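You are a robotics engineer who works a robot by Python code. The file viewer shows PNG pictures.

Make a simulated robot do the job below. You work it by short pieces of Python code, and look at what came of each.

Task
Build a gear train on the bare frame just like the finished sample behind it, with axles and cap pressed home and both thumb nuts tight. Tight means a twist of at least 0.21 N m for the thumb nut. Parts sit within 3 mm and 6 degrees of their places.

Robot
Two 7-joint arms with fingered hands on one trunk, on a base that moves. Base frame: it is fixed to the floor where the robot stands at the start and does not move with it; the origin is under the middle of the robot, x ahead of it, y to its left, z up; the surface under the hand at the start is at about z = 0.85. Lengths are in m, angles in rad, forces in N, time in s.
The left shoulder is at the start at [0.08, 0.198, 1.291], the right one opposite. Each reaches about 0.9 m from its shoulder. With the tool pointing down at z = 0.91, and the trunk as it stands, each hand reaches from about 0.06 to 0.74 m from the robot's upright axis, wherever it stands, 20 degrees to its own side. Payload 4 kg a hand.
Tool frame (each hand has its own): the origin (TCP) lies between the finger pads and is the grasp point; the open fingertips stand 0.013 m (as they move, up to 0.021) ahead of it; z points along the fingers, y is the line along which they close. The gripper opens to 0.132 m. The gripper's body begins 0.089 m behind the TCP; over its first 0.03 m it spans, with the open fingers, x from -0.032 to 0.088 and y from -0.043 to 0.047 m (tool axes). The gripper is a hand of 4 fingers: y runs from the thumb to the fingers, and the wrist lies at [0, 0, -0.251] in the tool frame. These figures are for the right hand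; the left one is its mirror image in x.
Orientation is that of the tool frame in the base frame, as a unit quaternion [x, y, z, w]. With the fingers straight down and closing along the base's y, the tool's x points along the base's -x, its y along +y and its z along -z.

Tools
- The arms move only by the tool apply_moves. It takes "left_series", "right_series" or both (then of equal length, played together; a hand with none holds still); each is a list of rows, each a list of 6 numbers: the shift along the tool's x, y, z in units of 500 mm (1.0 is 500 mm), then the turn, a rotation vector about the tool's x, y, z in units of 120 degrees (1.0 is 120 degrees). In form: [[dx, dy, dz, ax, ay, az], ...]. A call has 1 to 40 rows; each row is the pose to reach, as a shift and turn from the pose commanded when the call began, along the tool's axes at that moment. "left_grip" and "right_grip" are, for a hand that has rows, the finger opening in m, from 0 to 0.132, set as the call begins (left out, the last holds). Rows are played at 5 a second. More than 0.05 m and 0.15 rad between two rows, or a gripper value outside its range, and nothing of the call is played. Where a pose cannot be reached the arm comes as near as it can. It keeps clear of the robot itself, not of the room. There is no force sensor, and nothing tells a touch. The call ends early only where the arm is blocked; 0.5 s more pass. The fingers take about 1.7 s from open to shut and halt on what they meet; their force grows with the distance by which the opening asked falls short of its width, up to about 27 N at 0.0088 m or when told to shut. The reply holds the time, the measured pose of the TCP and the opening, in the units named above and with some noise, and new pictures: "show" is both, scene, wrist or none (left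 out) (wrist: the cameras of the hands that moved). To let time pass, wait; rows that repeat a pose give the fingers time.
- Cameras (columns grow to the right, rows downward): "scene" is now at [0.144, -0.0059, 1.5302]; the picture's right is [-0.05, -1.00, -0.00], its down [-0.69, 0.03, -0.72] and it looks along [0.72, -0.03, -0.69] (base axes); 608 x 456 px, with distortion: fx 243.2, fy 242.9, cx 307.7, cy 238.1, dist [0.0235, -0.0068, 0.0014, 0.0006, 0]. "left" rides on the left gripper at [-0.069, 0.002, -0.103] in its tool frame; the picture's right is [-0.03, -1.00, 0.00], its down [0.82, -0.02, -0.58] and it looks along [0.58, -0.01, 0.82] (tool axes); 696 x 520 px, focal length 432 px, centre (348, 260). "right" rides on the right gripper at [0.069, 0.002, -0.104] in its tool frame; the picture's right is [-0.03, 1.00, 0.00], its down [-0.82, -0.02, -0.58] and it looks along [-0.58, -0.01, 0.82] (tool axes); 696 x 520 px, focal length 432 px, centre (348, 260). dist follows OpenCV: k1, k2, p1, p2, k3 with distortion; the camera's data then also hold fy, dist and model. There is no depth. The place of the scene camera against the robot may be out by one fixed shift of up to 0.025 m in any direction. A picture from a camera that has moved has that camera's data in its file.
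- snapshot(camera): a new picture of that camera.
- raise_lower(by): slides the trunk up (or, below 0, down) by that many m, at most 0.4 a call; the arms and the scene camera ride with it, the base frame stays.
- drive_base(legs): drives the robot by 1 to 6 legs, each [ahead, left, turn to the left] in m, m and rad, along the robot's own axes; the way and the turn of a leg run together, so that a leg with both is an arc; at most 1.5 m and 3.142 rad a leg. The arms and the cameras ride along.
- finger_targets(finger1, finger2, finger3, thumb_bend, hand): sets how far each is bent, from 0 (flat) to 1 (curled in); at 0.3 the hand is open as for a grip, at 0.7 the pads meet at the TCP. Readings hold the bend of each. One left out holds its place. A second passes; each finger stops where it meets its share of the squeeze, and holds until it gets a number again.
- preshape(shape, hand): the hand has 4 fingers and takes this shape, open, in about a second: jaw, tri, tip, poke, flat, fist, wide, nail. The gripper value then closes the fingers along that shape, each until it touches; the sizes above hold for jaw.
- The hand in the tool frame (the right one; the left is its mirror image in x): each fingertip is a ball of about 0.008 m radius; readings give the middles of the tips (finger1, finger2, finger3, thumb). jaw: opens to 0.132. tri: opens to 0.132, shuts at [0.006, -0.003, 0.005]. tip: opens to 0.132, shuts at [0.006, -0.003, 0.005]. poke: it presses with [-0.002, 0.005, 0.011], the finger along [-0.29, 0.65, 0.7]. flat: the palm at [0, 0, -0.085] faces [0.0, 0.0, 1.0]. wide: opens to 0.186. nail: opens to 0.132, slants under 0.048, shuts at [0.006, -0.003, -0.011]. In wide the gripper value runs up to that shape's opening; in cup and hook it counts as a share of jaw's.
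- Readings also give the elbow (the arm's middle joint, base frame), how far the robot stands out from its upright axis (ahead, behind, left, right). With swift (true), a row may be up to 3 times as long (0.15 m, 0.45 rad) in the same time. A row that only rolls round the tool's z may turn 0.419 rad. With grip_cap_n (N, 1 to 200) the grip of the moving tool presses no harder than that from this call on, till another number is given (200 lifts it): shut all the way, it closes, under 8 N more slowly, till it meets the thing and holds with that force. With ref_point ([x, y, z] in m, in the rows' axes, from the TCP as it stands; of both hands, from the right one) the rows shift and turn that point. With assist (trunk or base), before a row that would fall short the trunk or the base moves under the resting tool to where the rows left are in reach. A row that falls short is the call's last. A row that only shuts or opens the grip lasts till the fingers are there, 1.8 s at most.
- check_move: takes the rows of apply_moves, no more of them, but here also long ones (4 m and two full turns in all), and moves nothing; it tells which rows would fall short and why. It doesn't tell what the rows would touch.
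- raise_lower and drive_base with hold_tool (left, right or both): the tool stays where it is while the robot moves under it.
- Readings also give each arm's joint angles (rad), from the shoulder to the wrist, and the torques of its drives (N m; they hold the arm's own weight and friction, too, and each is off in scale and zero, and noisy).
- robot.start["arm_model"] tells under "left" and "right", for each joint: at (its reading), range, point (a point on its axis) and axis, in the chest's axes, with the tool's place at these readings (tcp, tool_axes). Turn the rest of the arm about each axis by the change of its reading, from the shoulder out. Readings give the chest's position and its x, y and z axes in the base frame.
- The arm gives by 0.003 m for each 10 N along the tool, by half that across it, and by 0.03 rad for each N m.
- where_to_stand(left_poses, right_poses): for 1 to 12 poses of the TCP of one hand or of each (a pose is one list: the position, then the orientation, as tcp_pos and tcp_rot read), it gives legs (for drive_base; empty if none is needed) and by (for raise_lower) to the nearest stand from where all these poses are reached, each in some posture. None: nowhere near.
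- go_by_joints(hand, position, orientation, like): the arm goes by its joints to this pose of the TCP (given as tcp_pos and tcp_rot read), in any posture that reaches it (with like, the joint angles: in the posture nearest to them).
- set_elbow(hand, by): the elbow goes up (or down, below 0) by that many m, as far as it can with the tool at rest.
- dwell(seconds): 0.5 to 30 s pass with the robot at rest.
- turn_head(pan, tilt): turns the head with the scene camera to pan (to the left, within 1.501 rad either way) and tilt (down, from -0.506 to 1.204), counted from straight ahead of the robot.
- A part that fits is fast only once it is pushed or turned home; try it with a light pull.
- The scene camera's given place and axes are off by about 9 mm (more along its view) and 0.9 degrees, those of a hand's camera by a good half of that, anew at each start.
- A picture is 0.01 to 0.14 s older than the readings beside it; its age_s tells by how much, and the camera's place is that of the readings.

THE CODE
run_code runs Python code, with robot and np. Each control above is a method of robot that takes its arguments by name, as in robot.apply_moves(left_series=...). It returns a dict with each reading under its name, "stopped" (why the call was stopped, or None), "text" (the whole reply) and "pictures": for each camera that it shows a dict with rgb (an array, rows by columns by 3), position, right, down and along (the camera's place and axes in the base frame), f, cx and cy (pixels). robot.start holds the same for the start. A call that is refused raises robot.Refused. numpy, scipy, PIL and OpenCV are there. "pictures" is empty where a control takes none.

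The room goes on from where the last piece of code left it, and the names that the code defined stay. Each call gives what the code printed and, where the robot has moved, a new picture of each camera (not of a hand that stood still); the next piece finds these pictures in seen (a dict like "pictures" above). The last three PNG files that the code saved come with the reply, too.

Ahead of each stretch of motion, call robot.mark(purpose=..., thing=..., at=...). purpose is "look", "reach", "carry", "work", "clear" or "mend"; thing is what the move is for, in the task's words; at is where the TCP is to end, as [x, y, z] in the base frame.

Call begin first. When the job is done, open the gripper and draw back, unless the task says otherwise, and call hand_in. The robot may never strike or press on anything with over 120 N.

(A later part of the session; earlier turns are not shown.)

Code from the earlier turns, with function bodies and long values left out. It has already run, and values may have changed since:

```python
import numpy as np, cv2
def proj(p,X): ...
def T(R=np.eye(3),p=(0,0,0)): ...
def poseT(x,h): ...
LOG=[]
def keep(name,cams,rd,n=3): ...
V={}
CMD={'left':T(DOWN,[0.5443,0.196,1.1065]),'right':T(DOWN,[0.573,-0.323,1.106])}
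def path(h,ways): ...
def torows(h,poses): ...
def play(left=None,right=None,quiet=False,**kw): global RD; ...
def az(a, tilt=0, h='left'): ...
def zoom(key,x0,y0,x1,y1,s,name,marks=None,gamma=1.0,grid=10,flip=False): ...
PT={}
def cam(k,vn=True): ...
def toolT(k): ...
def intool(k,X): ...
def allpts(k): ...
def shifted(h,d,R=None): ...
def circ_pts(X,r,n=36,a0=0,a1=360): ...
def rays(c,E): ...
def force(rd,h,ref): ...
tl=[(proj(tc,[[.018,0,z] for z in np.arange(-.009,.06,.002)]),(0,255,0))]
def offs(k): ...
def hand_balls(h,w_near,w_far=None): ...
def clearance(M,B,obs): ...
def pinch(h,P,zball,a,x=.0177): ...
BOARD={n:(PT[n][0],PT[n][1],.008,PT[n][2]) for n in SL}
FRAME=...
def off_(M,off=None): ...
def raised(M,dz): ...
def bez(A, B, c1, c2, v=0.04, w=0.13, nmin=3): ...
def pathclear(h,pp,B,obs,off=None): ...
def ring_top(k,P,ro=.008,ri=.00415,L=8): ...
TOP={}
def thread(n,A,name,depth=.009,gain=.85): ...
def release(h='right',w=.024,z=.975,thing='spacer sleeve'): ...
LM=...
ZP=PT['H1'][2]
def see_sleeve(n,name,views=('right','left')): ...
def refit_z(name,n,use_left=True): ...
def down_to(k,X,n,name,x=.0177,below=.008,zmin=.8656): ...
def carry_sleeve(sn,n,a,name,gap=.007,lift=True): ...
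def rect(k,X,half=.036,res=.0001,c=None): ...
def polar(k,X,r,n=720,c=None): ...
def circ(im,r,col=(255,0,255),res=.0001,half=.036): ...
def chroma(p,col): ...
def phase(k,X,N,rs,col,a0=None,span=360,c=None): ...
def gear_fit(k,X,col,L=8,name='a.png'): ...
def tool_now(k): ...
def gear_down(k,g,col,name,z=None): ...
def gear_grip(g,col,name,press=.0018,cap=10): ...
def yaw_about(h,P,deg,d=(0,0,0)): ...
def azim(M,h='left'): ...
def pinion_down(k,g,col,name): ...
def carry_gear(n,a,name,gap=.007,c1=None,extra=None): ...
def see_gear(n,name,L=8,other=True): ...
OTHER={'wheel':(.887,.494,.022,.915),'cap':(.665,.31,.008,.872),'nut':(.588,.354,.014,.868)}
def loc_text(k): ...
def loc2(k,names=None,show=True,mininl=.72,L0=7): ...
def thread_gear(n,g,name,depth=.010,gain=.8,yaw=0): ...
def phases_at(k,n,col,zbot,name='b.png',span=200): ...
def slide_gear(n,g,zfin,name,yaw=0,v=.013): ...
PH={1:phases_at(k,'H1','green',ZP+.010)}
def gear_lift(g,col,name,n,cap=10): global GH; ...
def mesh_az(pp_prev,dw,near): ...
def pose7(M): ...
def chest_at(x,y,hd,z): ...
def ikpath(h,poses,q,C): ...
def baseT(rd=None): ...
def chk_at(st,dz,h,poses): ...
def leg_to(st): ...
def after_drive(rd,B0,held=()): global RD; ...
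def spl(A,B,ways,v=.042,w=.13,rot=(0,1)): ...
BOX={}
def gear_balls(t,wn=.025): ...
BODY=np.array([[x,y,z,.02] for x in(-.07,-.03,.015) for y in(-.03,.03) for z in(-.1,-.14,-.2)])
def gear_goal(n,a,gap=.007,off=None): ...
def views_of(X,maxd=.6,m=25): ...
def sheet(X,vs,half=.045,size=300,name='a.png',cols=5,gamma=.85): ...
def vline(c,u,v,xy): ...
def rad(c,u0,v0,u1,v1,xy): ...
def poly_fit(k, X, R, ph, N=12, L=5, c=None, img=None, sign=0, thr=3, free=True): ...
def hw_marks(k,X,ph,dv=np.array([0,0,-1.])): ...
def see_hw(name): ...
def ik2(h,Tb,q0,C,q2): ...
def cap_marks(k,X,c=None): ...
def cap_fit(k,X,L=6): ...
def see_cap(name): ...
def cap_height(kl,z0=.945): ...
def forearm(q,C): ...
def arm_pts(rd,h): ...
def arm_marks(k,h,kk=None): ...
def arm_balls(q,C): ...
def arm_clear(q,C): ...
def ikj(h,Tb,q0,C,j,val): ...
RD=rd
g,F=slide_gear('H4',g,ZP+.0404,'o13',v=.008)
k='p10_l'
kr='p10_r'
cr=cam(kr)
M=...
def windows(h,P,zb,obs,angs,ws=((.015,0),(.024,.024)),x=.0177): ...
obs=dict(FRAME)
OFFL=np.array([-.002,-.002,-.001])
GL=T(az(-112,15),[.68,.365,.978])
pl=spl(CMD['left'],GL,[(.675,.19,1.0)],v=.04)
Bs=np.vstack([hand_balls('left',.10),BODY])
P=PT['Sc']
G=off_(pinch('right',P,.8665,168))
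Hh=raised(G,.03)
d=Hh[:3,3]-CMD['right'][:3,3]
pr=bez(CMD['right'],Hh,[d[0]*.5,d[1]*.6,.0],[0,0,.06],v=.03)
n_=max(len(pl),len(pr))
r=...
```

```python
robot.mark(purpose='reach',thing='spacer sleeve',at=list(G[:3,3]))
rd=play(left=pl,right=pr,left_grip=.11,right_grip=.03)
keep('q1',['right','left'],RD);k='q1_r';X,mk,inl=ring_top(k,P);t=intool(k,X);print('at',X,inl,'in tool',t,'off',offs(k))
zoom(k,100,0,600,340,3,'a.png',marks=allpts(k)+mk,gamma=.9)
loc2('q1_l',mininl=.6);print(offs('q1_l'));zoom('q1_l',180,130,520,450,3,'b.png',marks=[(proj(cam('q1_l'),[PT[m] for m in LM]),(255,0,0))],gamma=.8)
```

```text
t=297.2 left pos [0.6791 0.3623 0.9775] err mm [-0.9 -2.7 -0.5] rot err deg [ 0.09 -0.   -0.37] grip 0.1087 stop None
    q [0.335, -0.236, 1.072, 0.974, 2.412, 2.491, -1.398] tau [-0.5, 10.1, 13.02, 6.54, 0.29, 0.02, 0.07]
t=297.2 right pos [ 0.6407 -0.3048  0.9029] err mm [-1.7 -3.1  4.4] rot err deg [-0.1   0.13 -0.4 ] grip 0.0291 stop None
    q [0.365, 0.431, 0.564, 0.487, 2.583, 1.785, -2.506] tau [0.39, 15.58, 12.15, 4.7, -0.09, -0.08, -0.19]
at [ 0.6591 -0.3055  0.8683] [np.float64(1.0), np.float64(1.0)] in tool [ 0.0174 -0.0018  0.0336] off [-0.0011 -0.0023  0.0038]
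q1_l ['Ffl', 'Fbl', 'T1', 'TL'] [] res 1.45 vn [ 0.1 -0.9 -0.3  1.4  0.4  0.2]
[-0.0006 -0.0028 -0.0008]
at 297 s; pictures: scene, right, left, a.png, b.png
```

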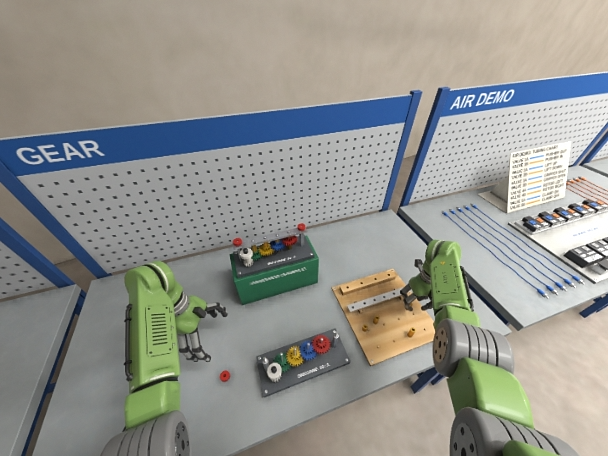

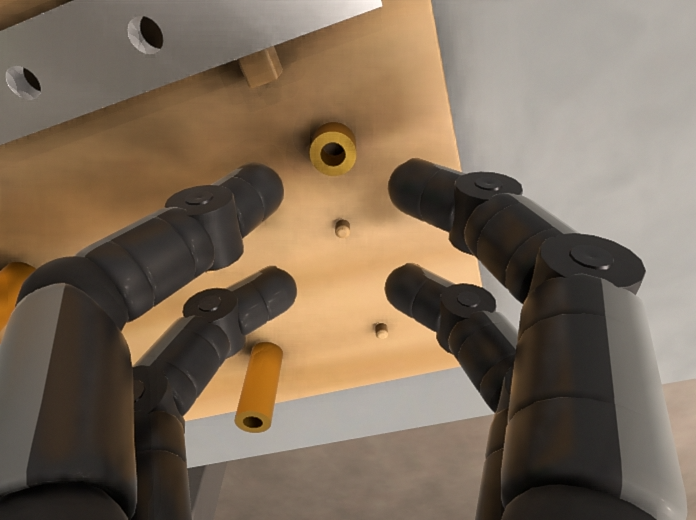

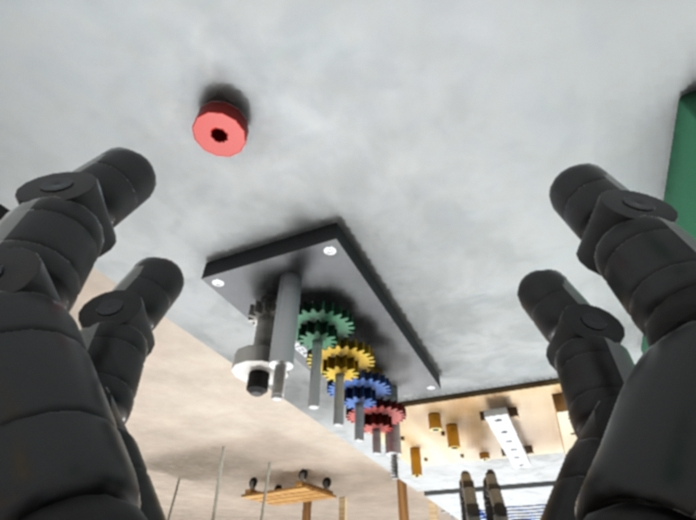

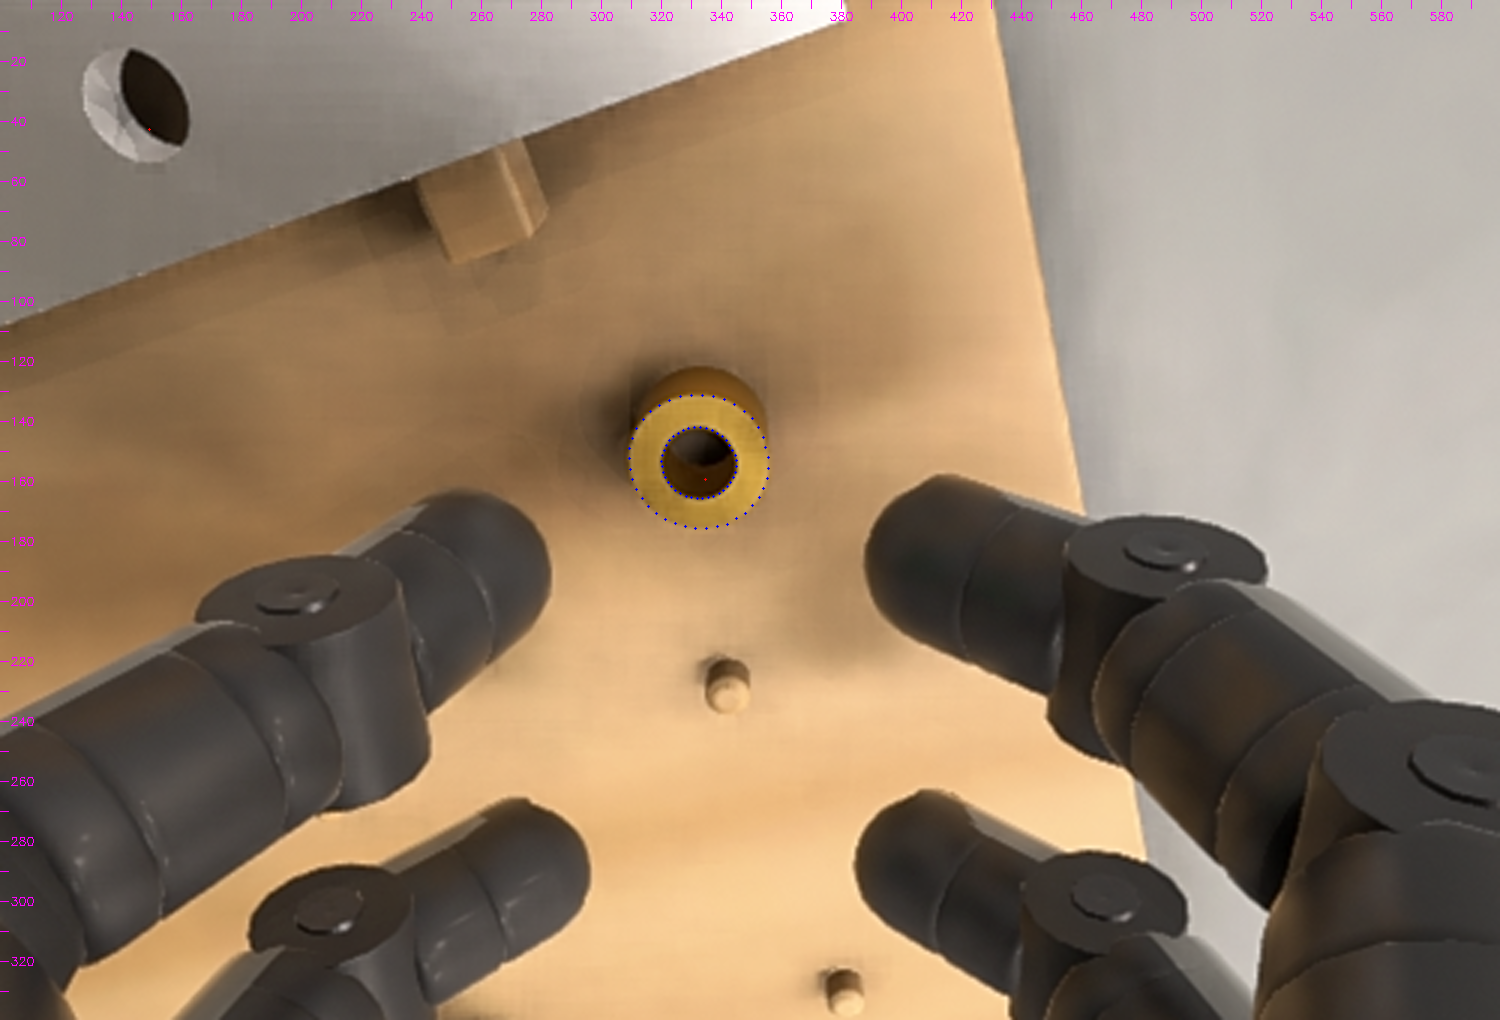

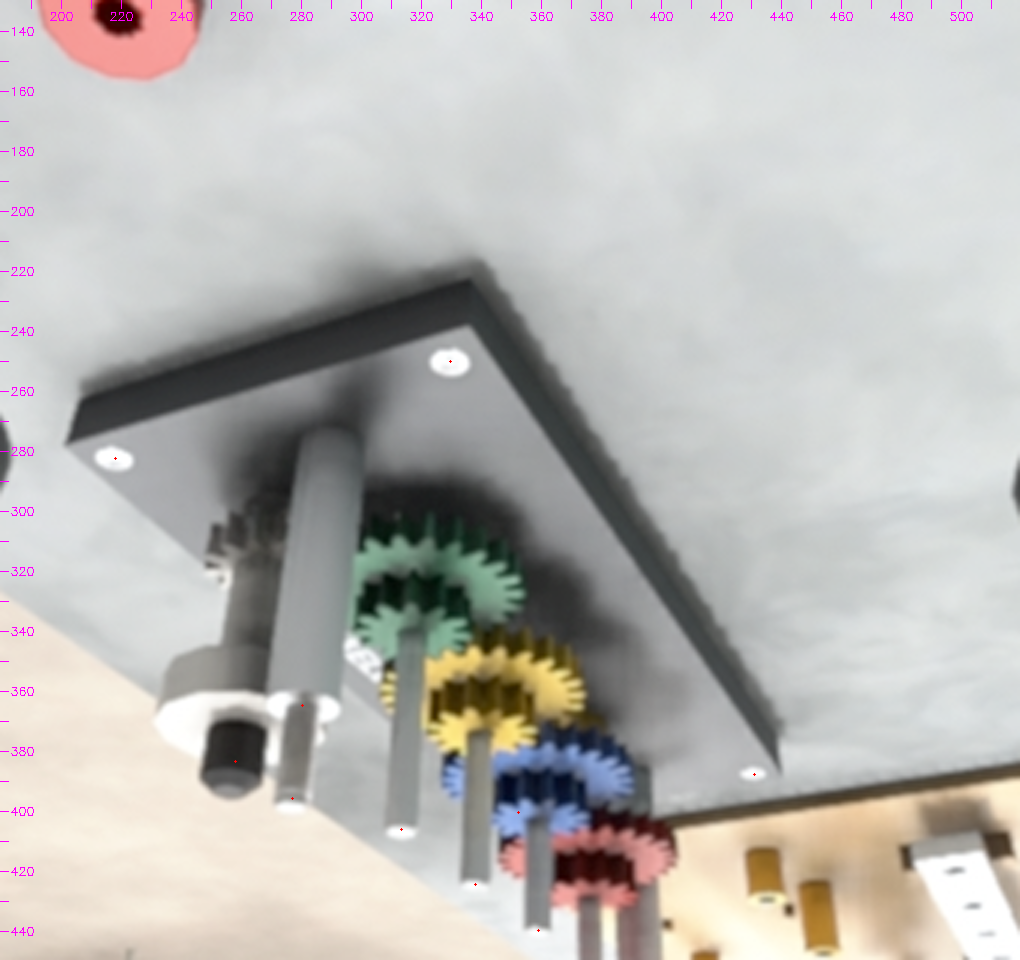

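```python
k,X,t=down_to('q1_r',X,'Sc','q2',zmin=.8662)
```

```text
move [ 0.0001  0.0018 -0.0311]
t=298.3 right pos [ 0.6421 -0.3019  0.873 ] err mm [-0.3 -2.   5.6] rot err deg [-0.01 -0.11  0.07] grip 0.0291 stop None
    q [0.361, 0.501, 0.438, 0.454, 2.641, 1.663, -2.459] tau [0.97, 14.68, 11.15, 4.51, -0.03, -0.32, -0.17]
F [-0.9557  1.2376  3.0566]
Sc at [ 0.6573 -0.3056  0.8683] [np.float64(1.0), np.float64(1.0)] in tool [0.016  0.0004 0.0047] tool [ 0.6416 -0.3019  0.873 ]
at 298 s; pictures: scene, right, b.png
```

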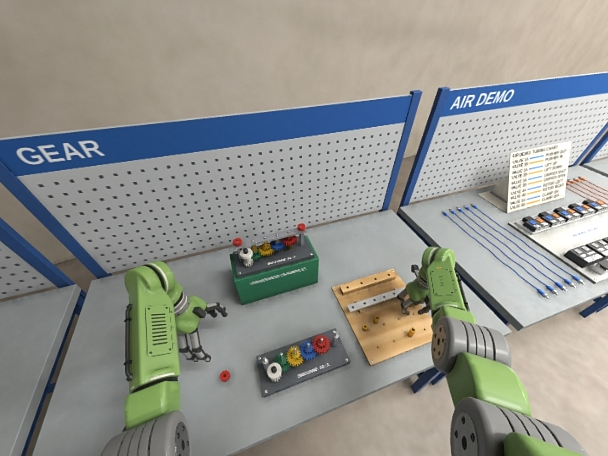

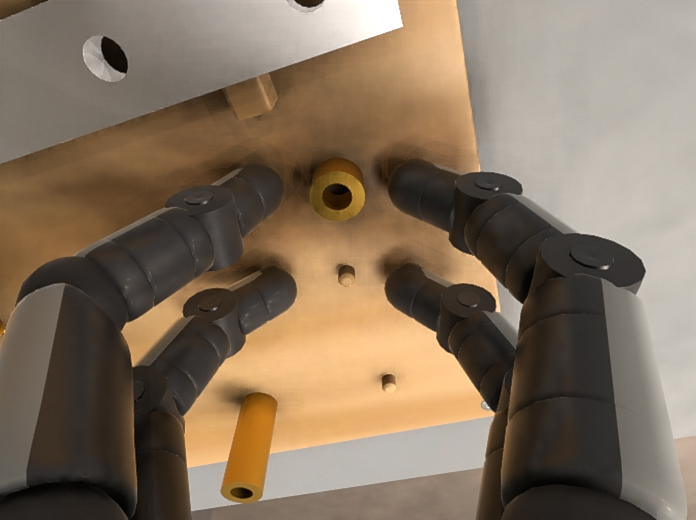

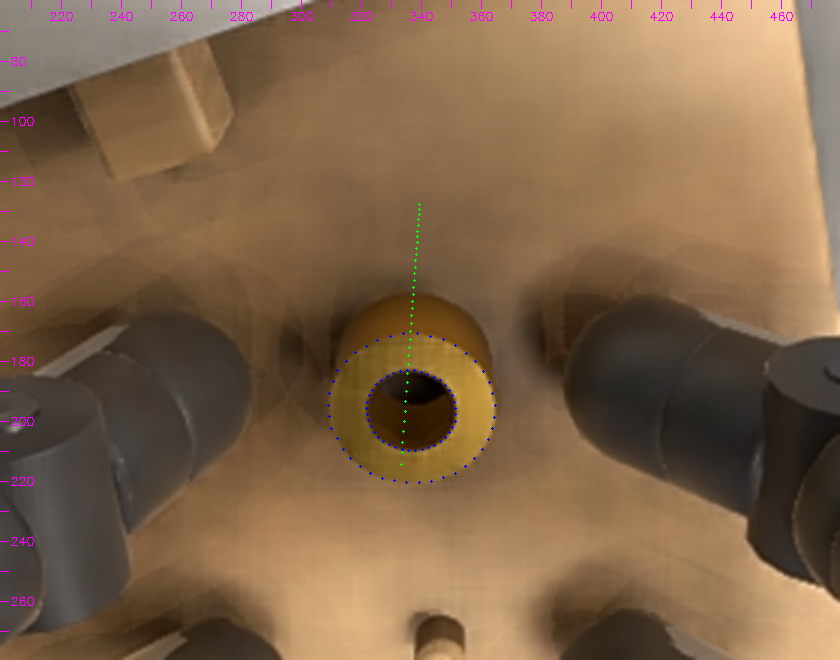

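```python
for r_ in LOG:
    p=r_['right_tcp_pos']
    if abs(p[0]-.565)<.02 and abs(p[1]+.308)<.02: print(r_['time'],p,r_['right_grip_width'],r_['right_fingertips'],r_['right_joint torques'])
print(RD['right_fingertips'])
```

```text
2.0 [0.5729, -0.3224, 1.1053] 0.132 [[0.0188, 0.0743, 0.0051], [-0.0173, 0.0732, 0.0059], [-0.0177, -0.0733, 0.0049], [0.0184, -0.0737, 0.0048]] [0.12, 14.62, 12.74, 4.45, -0.09, -0.07, -0.16]
5.1 [0.573, -0.322, 1.1057] 0.132 [[0.0188, 0.0743, 0.0051], [-0.0173, 0.0732, 0.0059], [-0.0177, -0.0733, 0.0049], [0.0184, -0.0737, 0.0048]] [0.54, 13.92, 12.77, 4.49, -0.12, -0.08, -0.23]
8.1 [0.5729, -0.3223, 1.1057] 0.132 [[0.0188, 0.0743, 0.0051], [-0.0173, 0.0732, 0.0059], [-0.0177, -0.0733, 0.0049], [0.0184, -0.0737, 0.0048]] [0.63, 13.68, 12.99, 4.47, -0.09, -0.07, -0.2]
11.4 [0.5732, -0.3232, 1.1069] 0.132 [[0.0188, 0.0743, 0.0051], [-0.0173, 0.0732, 0.0059], [-0.0177, -0.0733, 0.0049], [0.0184, -0.0737, 0.0048]] [0.3, 14.83, 12.58, 5.09, -0.01, -0.18, -0.14]
141.2 [0.5701, -0.3067, 0.8963] 0.0298 [[0.0181, 0.0219, 0.0064], [-0.0179, 0.024, 0.0051], [-0.0173, -0.0225, 0.0056], [0.018, -0.0228, 0.0055]] [0.29, 5.67, 9.87, 5.11, 0.06, -0.2, -0.14]
142.3 [0.5681, -0.3072, 0.8733] 0.0302 [[0.0181, 0.0232, 0.0051], [-0.0179, 0.024, 0.0051], [-0.0173, -0.0225, 0.0056], [0.018, -0.0228, 0.0055]] [0.59, 5.56, 8.26, 3.56, 0.02, -0.25, -0.16]
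144.1 [0.5688, -0.3078, 0.8714] 0.0067 [[0.0178, 0.0152, 0.0053], [-0.0172, 0.005, 0.0036], [-0.0169, -0.0055, 0.0035], [0.0178, -0.0116, 0.0053]] [0.24, 5.27, 9.21, 3.84, -0.1, -0.02, -0.21]
145.2 [0.5684, -0.3062, 0.8895] 0.0067 [[0.0178, 0.0152, 0.0053], [-0.0172, 0.005, 0.0036], [-0.0169, -0.0055, 0.0035], [0.0178, -0.0116, 0.0053]] [0.75, 6.49, 10.33, 4.76, -0.16, -0.08, -0.24]
[[0.0182, 0.0234, 0.0053], [-0.0173, 0.0222, 0.005], [-0.0179, -0.0232, 0.0049], [0.0175, -0.0234, 0.0061]]
at 298 s; pictures: none, as the robot has not moved
```

```python
import inspect
M=CMD['right'];d=M[:3,:3]@np.array([t[0]-.0177,t[1]*.7,0])
robot.mark(purpose='reach',thing='spacer sleeve',at=list(M[:3,3]+d))
G1=shifted('right',d+[0,0,-.001]);G2=shifted('right',d+[0,0,-.002])
ref=RD
rd=play(right=[G1,G2,G2,G2,G2],right_grip=0.0,grip_cap_n=7.5);print(rd['right_fingertips'],force(RD,'right',ref))
keep('q3',['right'],RD);k='q3_r';X2,mk,inl=ring_top(k,X);t=intool(k,X2);print('held',X2,inl,'in tool',t,toolT(k)[:3,3])
zoom(k,200,60,480,280,3,'c.png',marks=mk+tl,gamma=.9)
```

```text
t=299.8 right pos [ 0.6401 -0.3035  0.8723] err mm [-0.7 -3.6  6.9] rot err deg [-0.24 -0.09  0.18] grip 0.0087 stop None
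    q [0.363, 0.489, 0.447, 0.461, 2.635, 1.665, -2.461] tau [-0.33, 12.61, 8.98, 2.47, 0.65, 0.19, -0.18]
[[0.0184, 0.016, 0.005], [-0.0171, 0.0094, 0.0064], [-0.0181, -0.0082, 0.0055], [0.0184, -0.0139, 0.0056]] [ 0.5287 -2.8624  3.1348]
held [ 0.6574 -0.3064  0.8683] [np.float64(1.0), np.float64(0.92)] in tool [0.0177 0.0009 0.0041] [ 0.6402 -0.3019  0.8724]
at 300 s; pictures: scene, right, c.png
```

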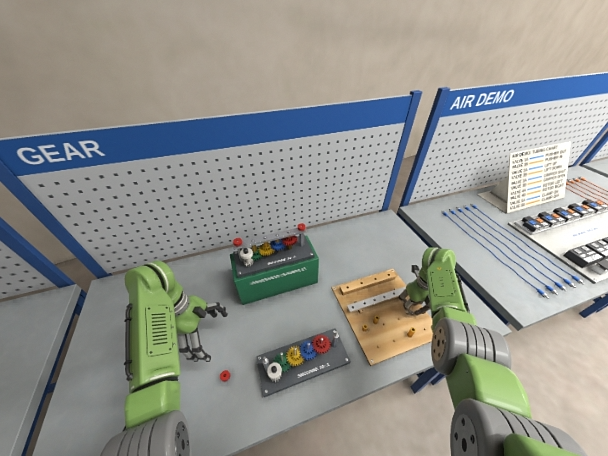

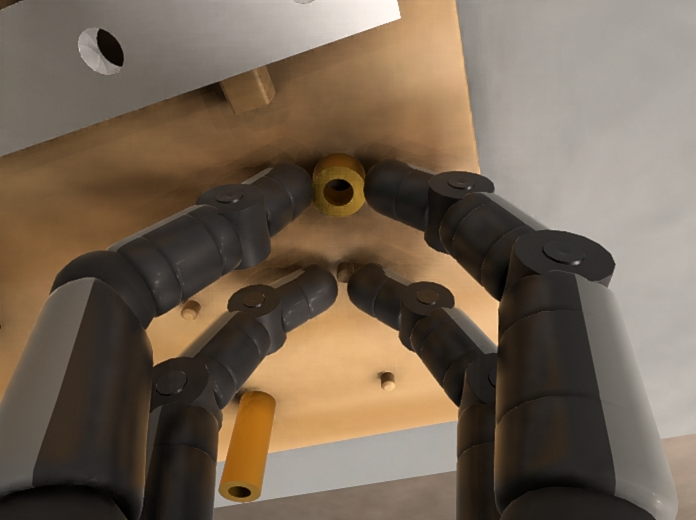

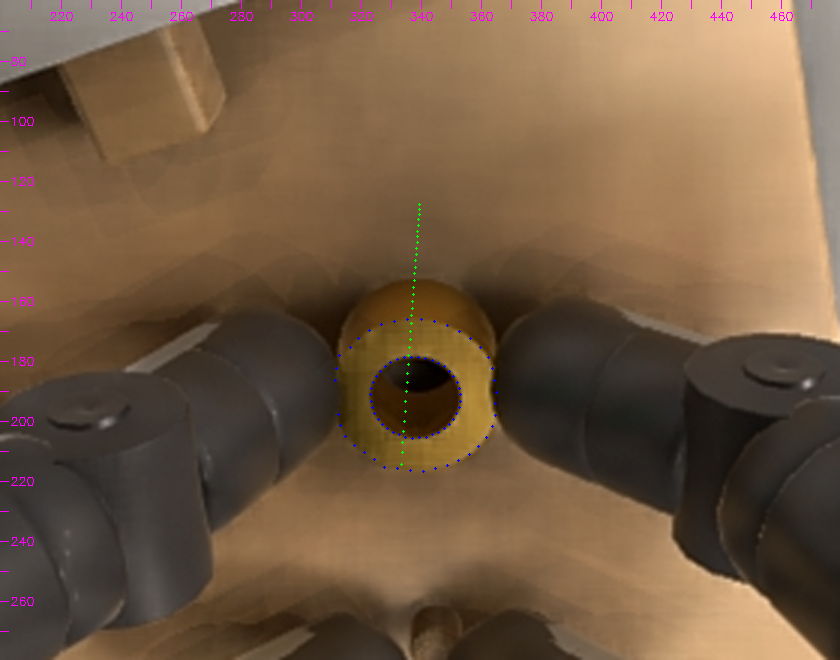

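```python
HELD=dict(t=t,L=.010)
robot.mark(purpose='carry',thing='spacer sleeve',at=[0.607,0.050,0.935])
rd=play(right=path('right',[(shifted('right',[0,0,.006]),dict(n=1)),(shifted('right',[0,0,.02]),dict(n=2))]));print(rd['right_fingertips'])
keep('q4',['right'],RD);k='q4_r';M=toolT(k);B,mk,inl=ring_top(k,(M@np.r_[t,1])[:3],L=6);print(intool(k,B),inl,offs(k))
zoom(k,200,60,480,280,3,'c.png',marks=mk+tl,gamma=.9)
```

```text
t=300.9 right pos [ 0.6388 -0.3019  0.8893] err mm [-2.  -2.   3.9] rot err deg [-0.13 -0.1   0.18] grip 0.0076 stop None
    q [0.363, 0.431, 0.532, 0.492, 2.604, 1.745, -2.496] tau [0.2, 15.2, 12.27, 4.3, 0.03, -0.15, -0.15]
[[0.0183, 0.0145, 0.0054], [-0.0175, 0.005, 0.0036], [-0.0177, -0.0037, 0.0031], [0.0182, -0.0124, 0.0055]]
[0.0173 0.0009 0.0041] [np.float64(0.6), np.float64(0.82)] [-0.0022 -0.001   0.0036]
at 301 s; pictures: scene, right, c.png
```

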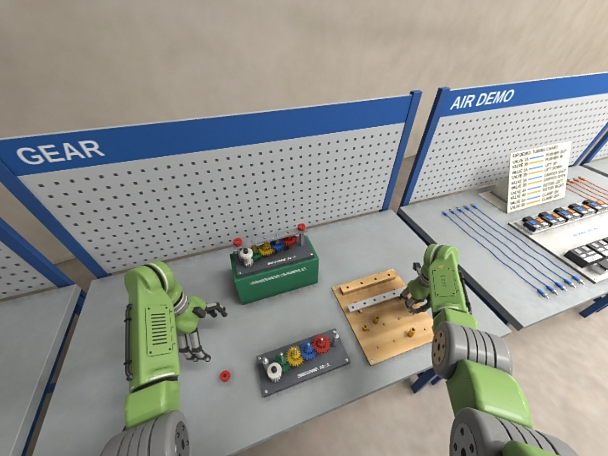

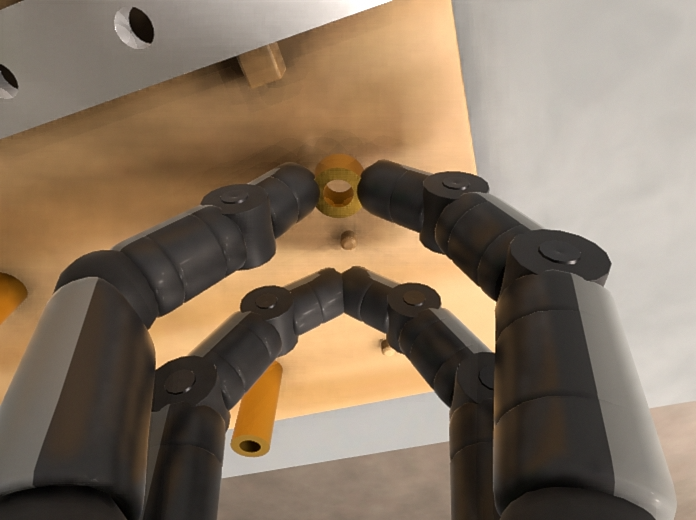

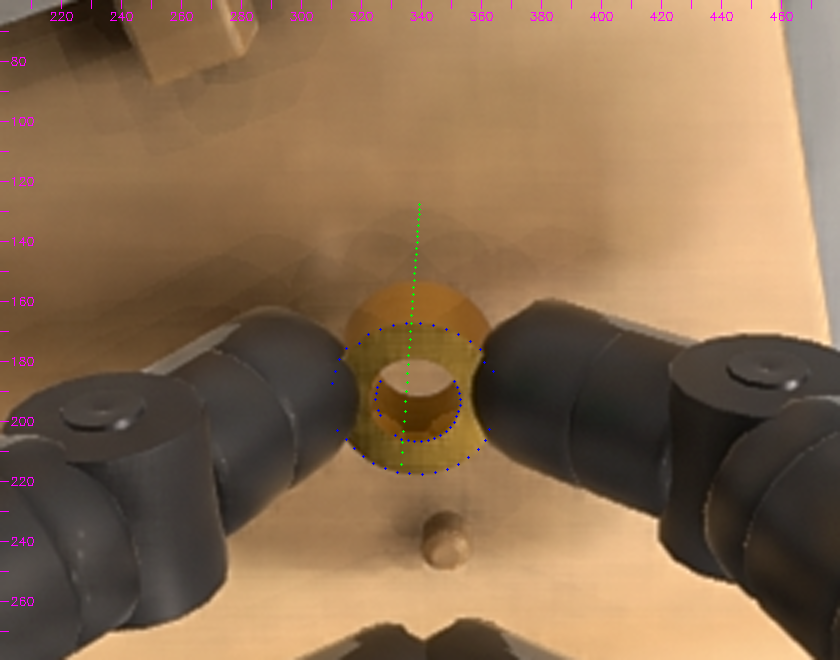

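```python
for rd in LOG:
    tp=np.array(rd['right_fingertips']);g=tp[0,1]-tp[3,1]
    if .022<g<.034: print(round(rd['time'],1),np.round(rd['right_tcp_pos'],3),round(g*1000,1),tp[0],tp[3])
print([n for n in V.keys()][-140:])
```

```text
38.1 [ 0.798 -0.17   0.939] 22.9 [0.018  0.0138 0.0049] [ 0.018  -0.0091  0.0046]
47.8 [0.604 0.134 0.976] 27.6 [0.0181 0.014  0.0044] [ 0.018  -0.0136  0.0053]
63.0 [0.605 0.099 0.976] 28.5 [0.0177 0.0146 0.0058] [ 0.0178 -0.0139  0.006 ]
95.0 [0.608 0.057 0.965] 28.9 [0.0177 0.0153 0.0062] [ 0.0179 -0.0136  0.0045]
102.4 [ 0.568 -0.115  0.878] 30.9 [0.0175 0.0144 0.0059] [ 0.0191 -0.0165  0.0044]
105.5 [0.6   0.148 0.972] 26.5 [0.018  0.0121 0.0051] [ 0.0184 -0.0144  0.0056]
106.8 [0.602 0.148 0.958] 26.5 [0.018  0.0121 0.0051] [ 0.0184 -0.0144  0.0056]
108.4 [0.601 0.147 0.888] 26.3 [0.018  0.0121 0.0051] [ 0.0187 -0.0142  0.0043]
116.1 [ 0.603 -0.294  0.888] 29.7 [0.0177 0.0139 0.0045] [ 0.0166 -0.0158  0.0046]
119.7 [0.601 0.108 0.986] 25.0 [0.0184 0.0119 0.0051] [ 0.0181 -0.0131  0.0045]
121.0 [0.603 0.108 0.969] 25.0 [0.0184 0.0119 0.0051] [ 0.0181 -0.0131  0.0045]
122.7 [0.602 0.107 0.898] 25.0 [0.0184 0.0119 0.0051] [ 0.0181 -0.0131  0.0045]
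130.1 [ 0.57  -0.174  0.895] 27.7 [0.0175 0.0133 0.0048] [ 0.0182 -0.0144  0.0053]
132.8 [0.604 0.065 0.99 ] 26.6 [0.0175 0.0133 0.0048] [ 0.0174 -0.0133  0.0056]
134.0 [0.607 0.065 0.976] 26.6 [0.0175 0.0133 0.0048] [ 0.0174 -0.0133  0.0056]
135.6 [0.607 0.065 0.903] 26.6 [0.0175 0.0133 0.0048] [ 0.0174 -0.0133  0.0056]
144.1 [ 0.569 -0.308  0.871] 26.8 [0.0178 0.0152 0.0053] [ 0.0178 -0.0116  0.0053]
145.2 [ 0.568 -0.306  0.89 ] 26.8 [0.0178 0.0152 0.0053] [ 0.0178 -0.0116  0.0053]
148.6 [0.598 0.171 0.966] 25.6 [0.0175 0.014  0.0058] [ 0.0178 -0.0116  0.0053]
149.9 [0.598 0.172 0.954] 25.6 [0.0175 0.014  0.0058] [ 0.0178 -0.0116  0.0053]
151.9 [0.598 0.171 0.884] 26.1 [0.0185 0.0155 0.005 ] [ 0.0179 -0.0106  0.005 ]
299.8 [ 0.64  -0.304  0.872] 29.9 [0.0184 0.016  0.005 ] [ 0.0184 -0.0139  0.0056]
300.9 [ 0.639 -0.302  0.889] 26.9 [0.0183 0.0145 0.0054] [ 0.0182 -0.0124  0.0055]
['h4_l', 'h5_r', 'h5_l', 'h6_r', 'h6_l', 'i1_r', 'i1_l', 'i2_r', 'i3_r', 'i3b_r', 'i4_r', 'i4_l', 'i5_r', 'i5_l', 'i6_r', 'i6_l', 'j1_l', 'j1_r', 'j1_s', 'j2_l', 'j2_r', 'j3_l', 'j4_l', 'j4_r', 'j5_l', 'j6_l', 'j7_l', 'j8_l', 'j8_r', 'j9_l', 'j9_r', 'j10_l', 'j10_r', 'j11_l', 'j11_r', 'k0_s', 'k0_l', 'k0_r', 'k1_l', 'k2_l', 'k2_r', 'k2_s', 'k3_l', 'k4_l', 'k5_l', 'k6_l', 'k6_r', 'k7_l', 'k7_r', 'k8_l', 'k8_r', 'k9_l', 'k9_r', 'l1_l', 'l1_r', 'l2_s', 'l2_l', 'l2_r', 'l3_l', 'l4_l', 'l5_l', 'l6_l', 'l7_l', 'l8_l', 'l8_r', 'l9_l', 'l9_r', 'l10_l', 'l10_r', 'm1_l', 'm1_r', 'm1_s', 'm2_l', 'm3_l', 'm4_l', 'm5_l', 'm6_l', 'm6_r', 'm7_l', 'm7_r', 'm8_l', 'm8_r', 'm9_l', 'm9_r', 'm10_l', 'm10_r', 'm11_l', 'm11_r', 'n1_l', 'n1_r', 'n2_l', 'n3_l', 'n4_l', 'n5_l', 'n6_l', 'n6_r', 'n7_l', 'n7_r', 'n8_l', 'n8_r', 'n9_l', 'n9_r', 'n10_l', 'n11_l', 'n11_r', 'n12_l', 'n13_l', 'n13_r', 'n14_l', 'n14_r', 'n14_s',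 'o1_l', 'o2_l', 'o2_r', 'o2_s', 'o3_l', 'o3_s', 'o4_l', 'o5_l', 'o6_l', 'o7_l', 'o8_l', 'o9_l', 'o9_r', 'o9_s', 'o10_l', 'o10_r', 'o11_l', 'o11_r', 'o12_l', 'o12_r', 'o13_l', 'o13_r', 'p10_l', 'p10_r', 'q1_r', 'q1_l', 'q2_r', 'q3_r', 'q4_r']
at 301 s; pictures: none, as the robot has not moved
```

```python
HELD['t']=intool('q4_r',B)
A,B=carry_sleeve('Sc','H4',158,'q5',lift=False)
A,B=refit_z('q5','H4')
```

```text
path clearance (0.0092, 'PRst', 8)
t=304.4 right pos [0.574  0.0641 0.9669] err mm [-3.3 -0.2  1.5] rot err deg [0.04 0.22 0.1 ] grip 0.0076 stop None
    q [-0.407, -0.372, 1.101, 1.108, 2.283, 2.328, -1.873] tau [0.46, 7.39, 12.03, 5.2, -0.03, -0.11, -0.14]
[[0.0183, 0.0145, 0.0054], [-0.0175, 0.005, 0.0036], [-0.0177, -0.0037, 0.0031], [0.0182, -0.0124, 0.0055]]
q5_r ['Ffr', 'TR', 'PRs2'] [] res 0.77 vn [-0.3  0.5 -0.2 -0.7 -0.5  0.1]
tool [0.5753 0.0631 0.9678] off [-0.0026 -0.0009  0.002 ] top in tool [0.0174 0.0008 0.0041] [np.float64(0.7), np.float64(0.65)] 1.0
bottom err mm [ 0.7083 -0.9046  6.3153] lean [-0.36  0.27]
slip mm: by x 0.2 by side view 1.6 t [0.017  0.0008 0.005 ] bottom err mm [ 0.335  -0.7102  5.4123] lean [-0.56  0.37]
at 304 s; pictures: scene, right, a.png
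```

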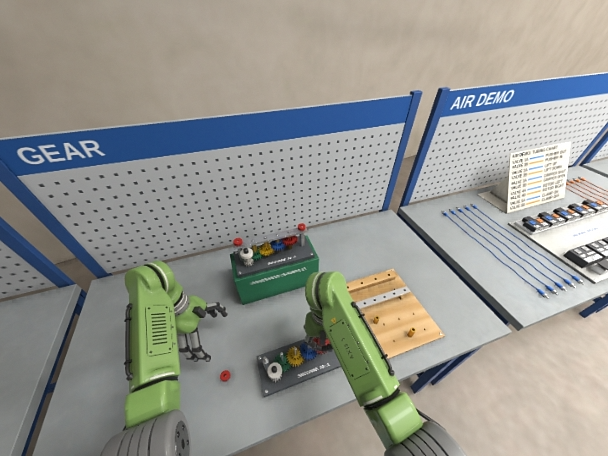

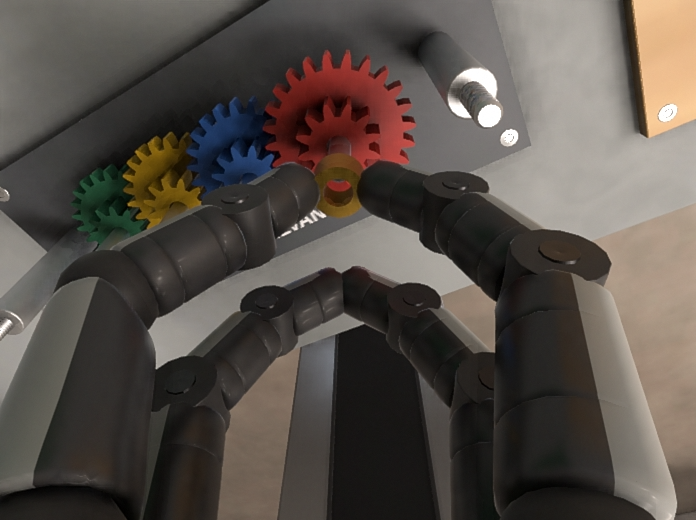

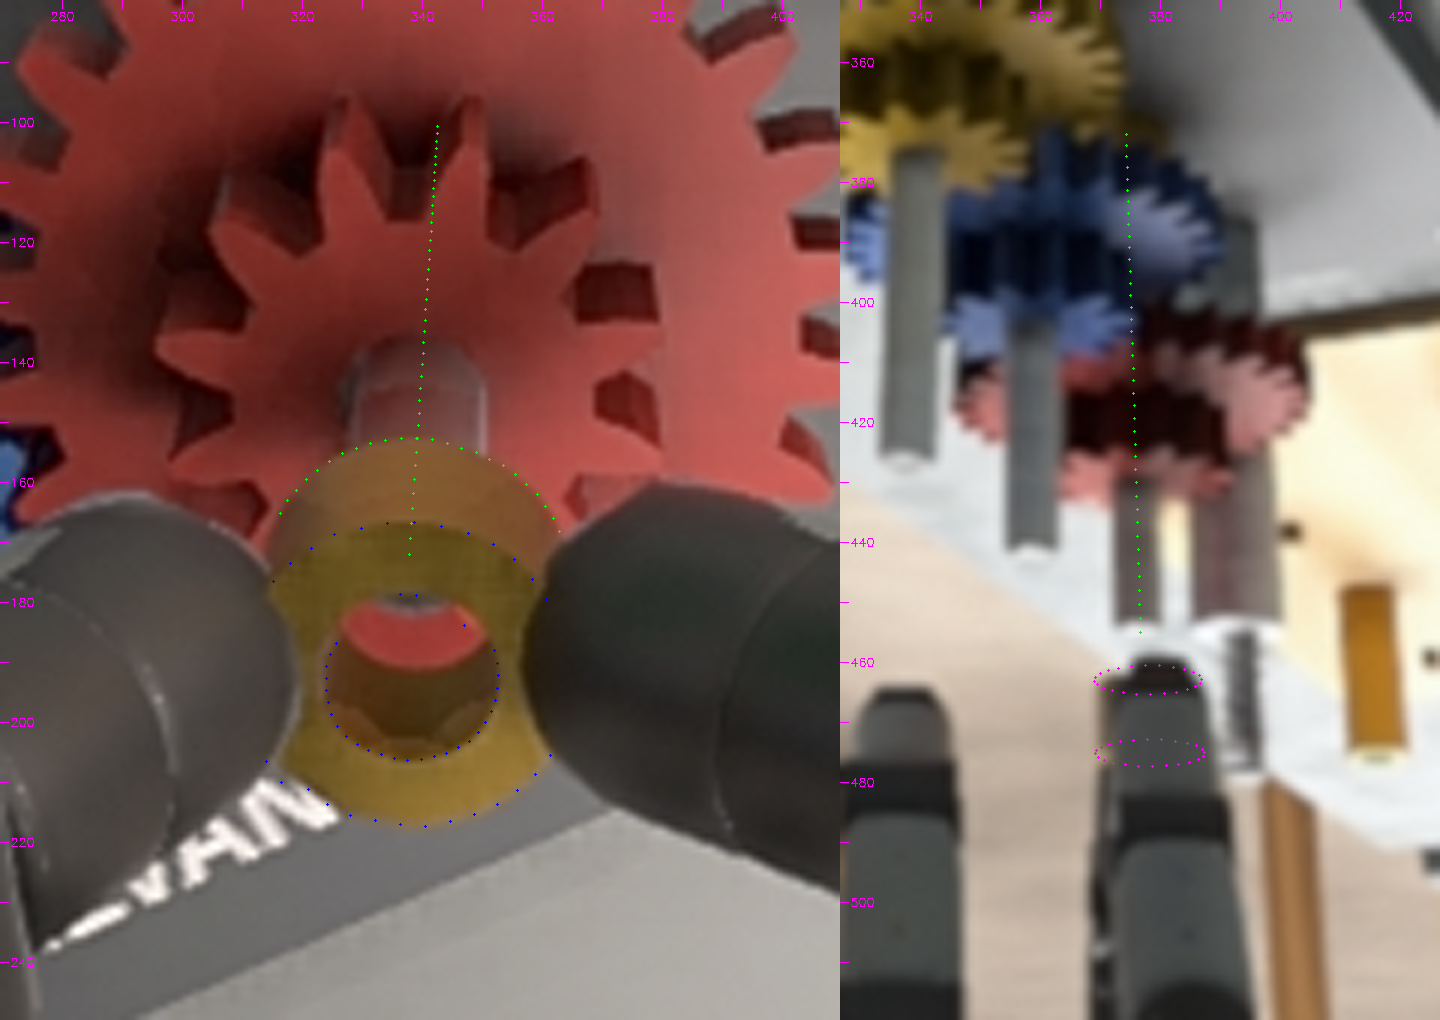

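```python
HELD['t']=np.array([0.0174,0.0008,0.0042]);A=TOP['H4']+np.array([.6,-.85,6.2])/1000
A,B,F=thread('H4',A,'q6',depth=.008)
```

```text
t=305.9 right pos [0.5742 0.0635 0.9542] err mm [-2.6 -1.6  3. ] rot err deg [0.04 0.22 0.1 ] grip 0.0076 stop None
    q [-0.408, -0.358, 1.056, 1.112, 2.314, 2.281, -1.84] tau [1.3, 7.4, 11.93, 5.69, -0.09, -0.25, -0.19]
F [ 0.0683  1.8037 -0.95  ] [[0.0183, 0.0145, 0.0054], [-0.0175, 0.005, 0.0036], [-0.0177, -0.0037, 0.0031], [0.0182, -0.0124, 0.0055]]
q6_r ['Ffr', 'TR', 'PRs2'] ['X_b'] res 0.99 vn [-0.2  0.5  0.3  0.3 -0.3  0.9]
tool [0.575  0.0636 0.9542] off [-0.0021 -0.0015  0.003 ] top in tool [0.0173 0.0008 0.0042] [np.float64(0.8), np.float64(0.65)] 1.0
bottom err mm [ 0.0258 -0.1459 -7.3377] lean [ 1.57 -0.92]
at 306 s; pictures: scene, right, a.png
```

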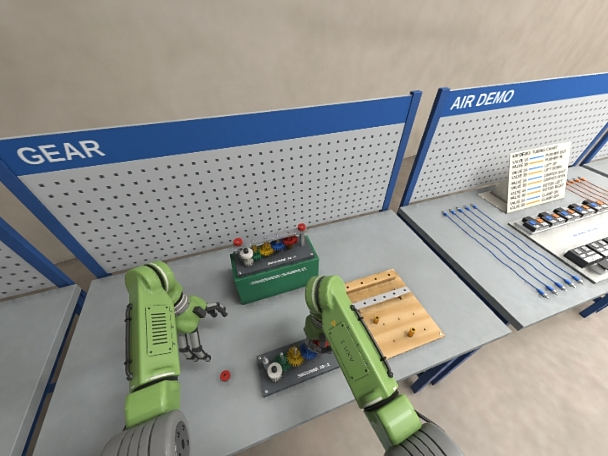

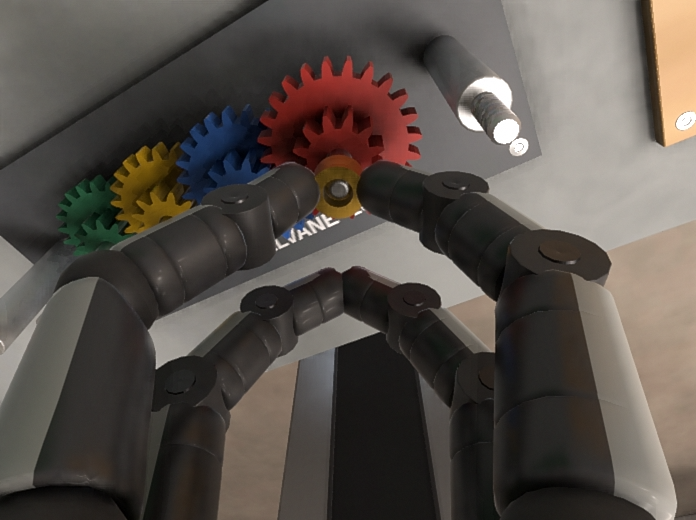

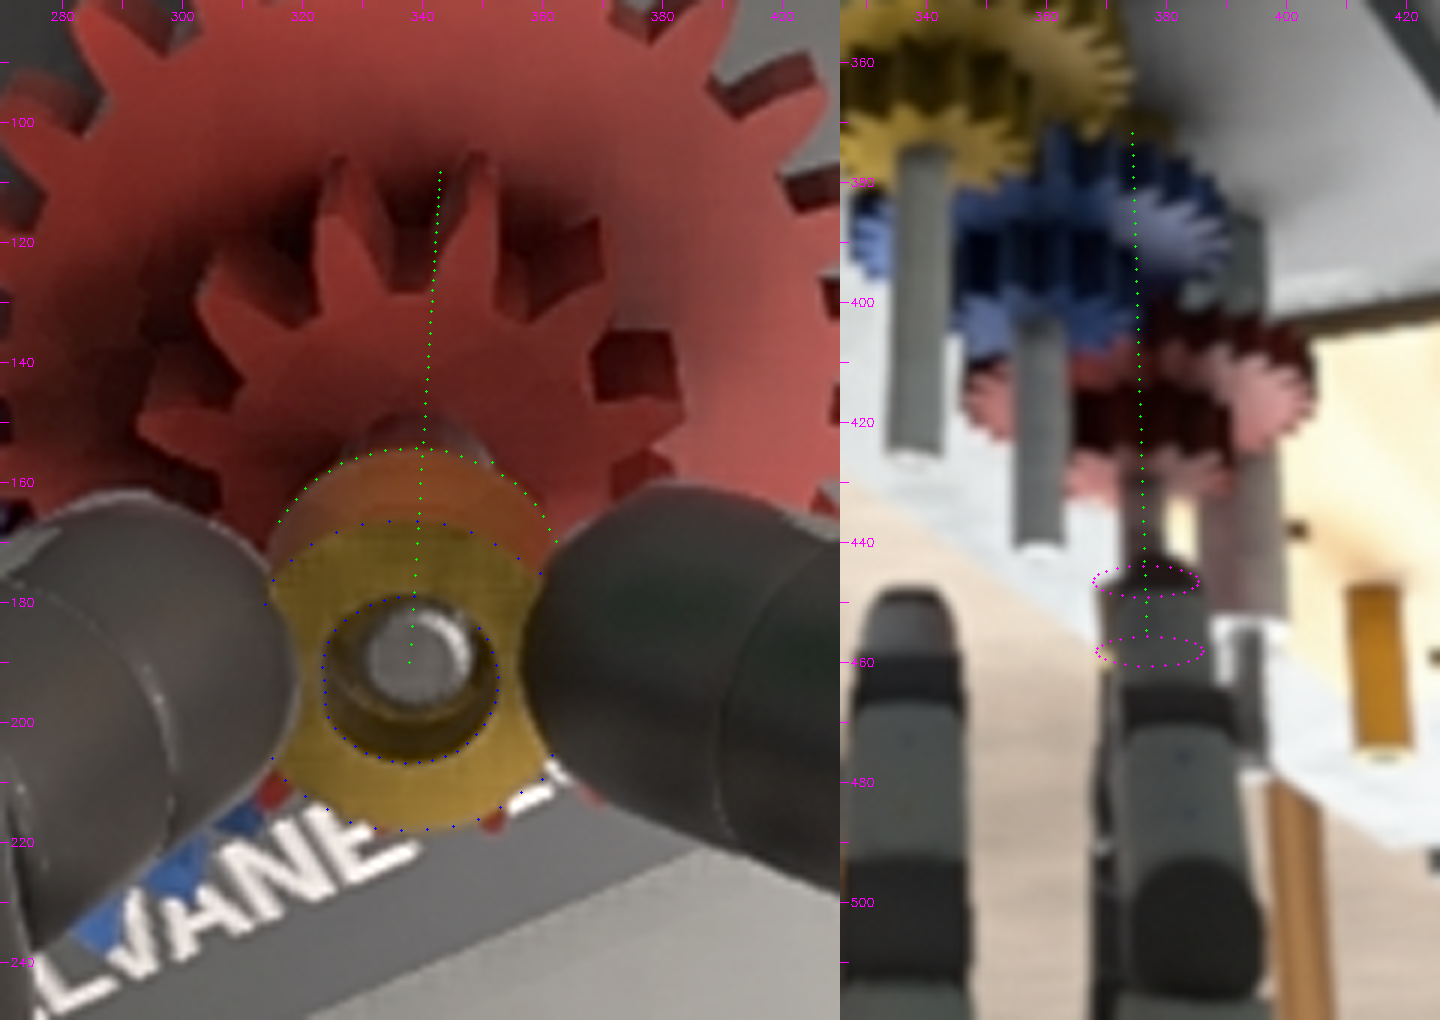

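```python
ref=RD;dz=ZP+.059+.0012-A[2];print(dz)
G=shifted('right',[0,0,dz])
rd=play(right=path('right',[(raised(G,.003),dict(n=1)),(G,dict(n=1))]));print(force(rd,'right',ref))
A,B=see_sleeve('H4','q7');print('above seat',(A[2]-ZP-.059)*1000)
```

```text
-0.013550757324492624
t=306.6 right pos [0.5746 0.0634 0.9412] err mm [-2.2 -1.7  3.5] rot err deg [-0.07 -0.34  0.21] grip 0.0077 stop None
    q [-0.412, -0.349, 1.012, 1.121, 2.346, 2.227, -1.803] tau [0.37, 7.38, 11.74, 5.33, -0.06, -0.32, -0.18]
[-0.8427 -2.2139  1.9978]
q7_r ['TR', 'PRs2'] [] res 1.02 vn [-0.9  0.7 -0.1 -0.1 -0.8 -0.3]
tool [0.5753 0.0637 0.9419] off [-0.0018 -0.0015  0.0039] top in tool [0.0173 0.0008 0.0042] [np.float64(0.52), np.float64(0.85)] 1.0
bottom err mm [  0.338   -0.1565 -19.5262] lean [ 1.4  -0.16]
above seat 2.562259278583945
at 307 s; pictures: scene, right, a.png
```

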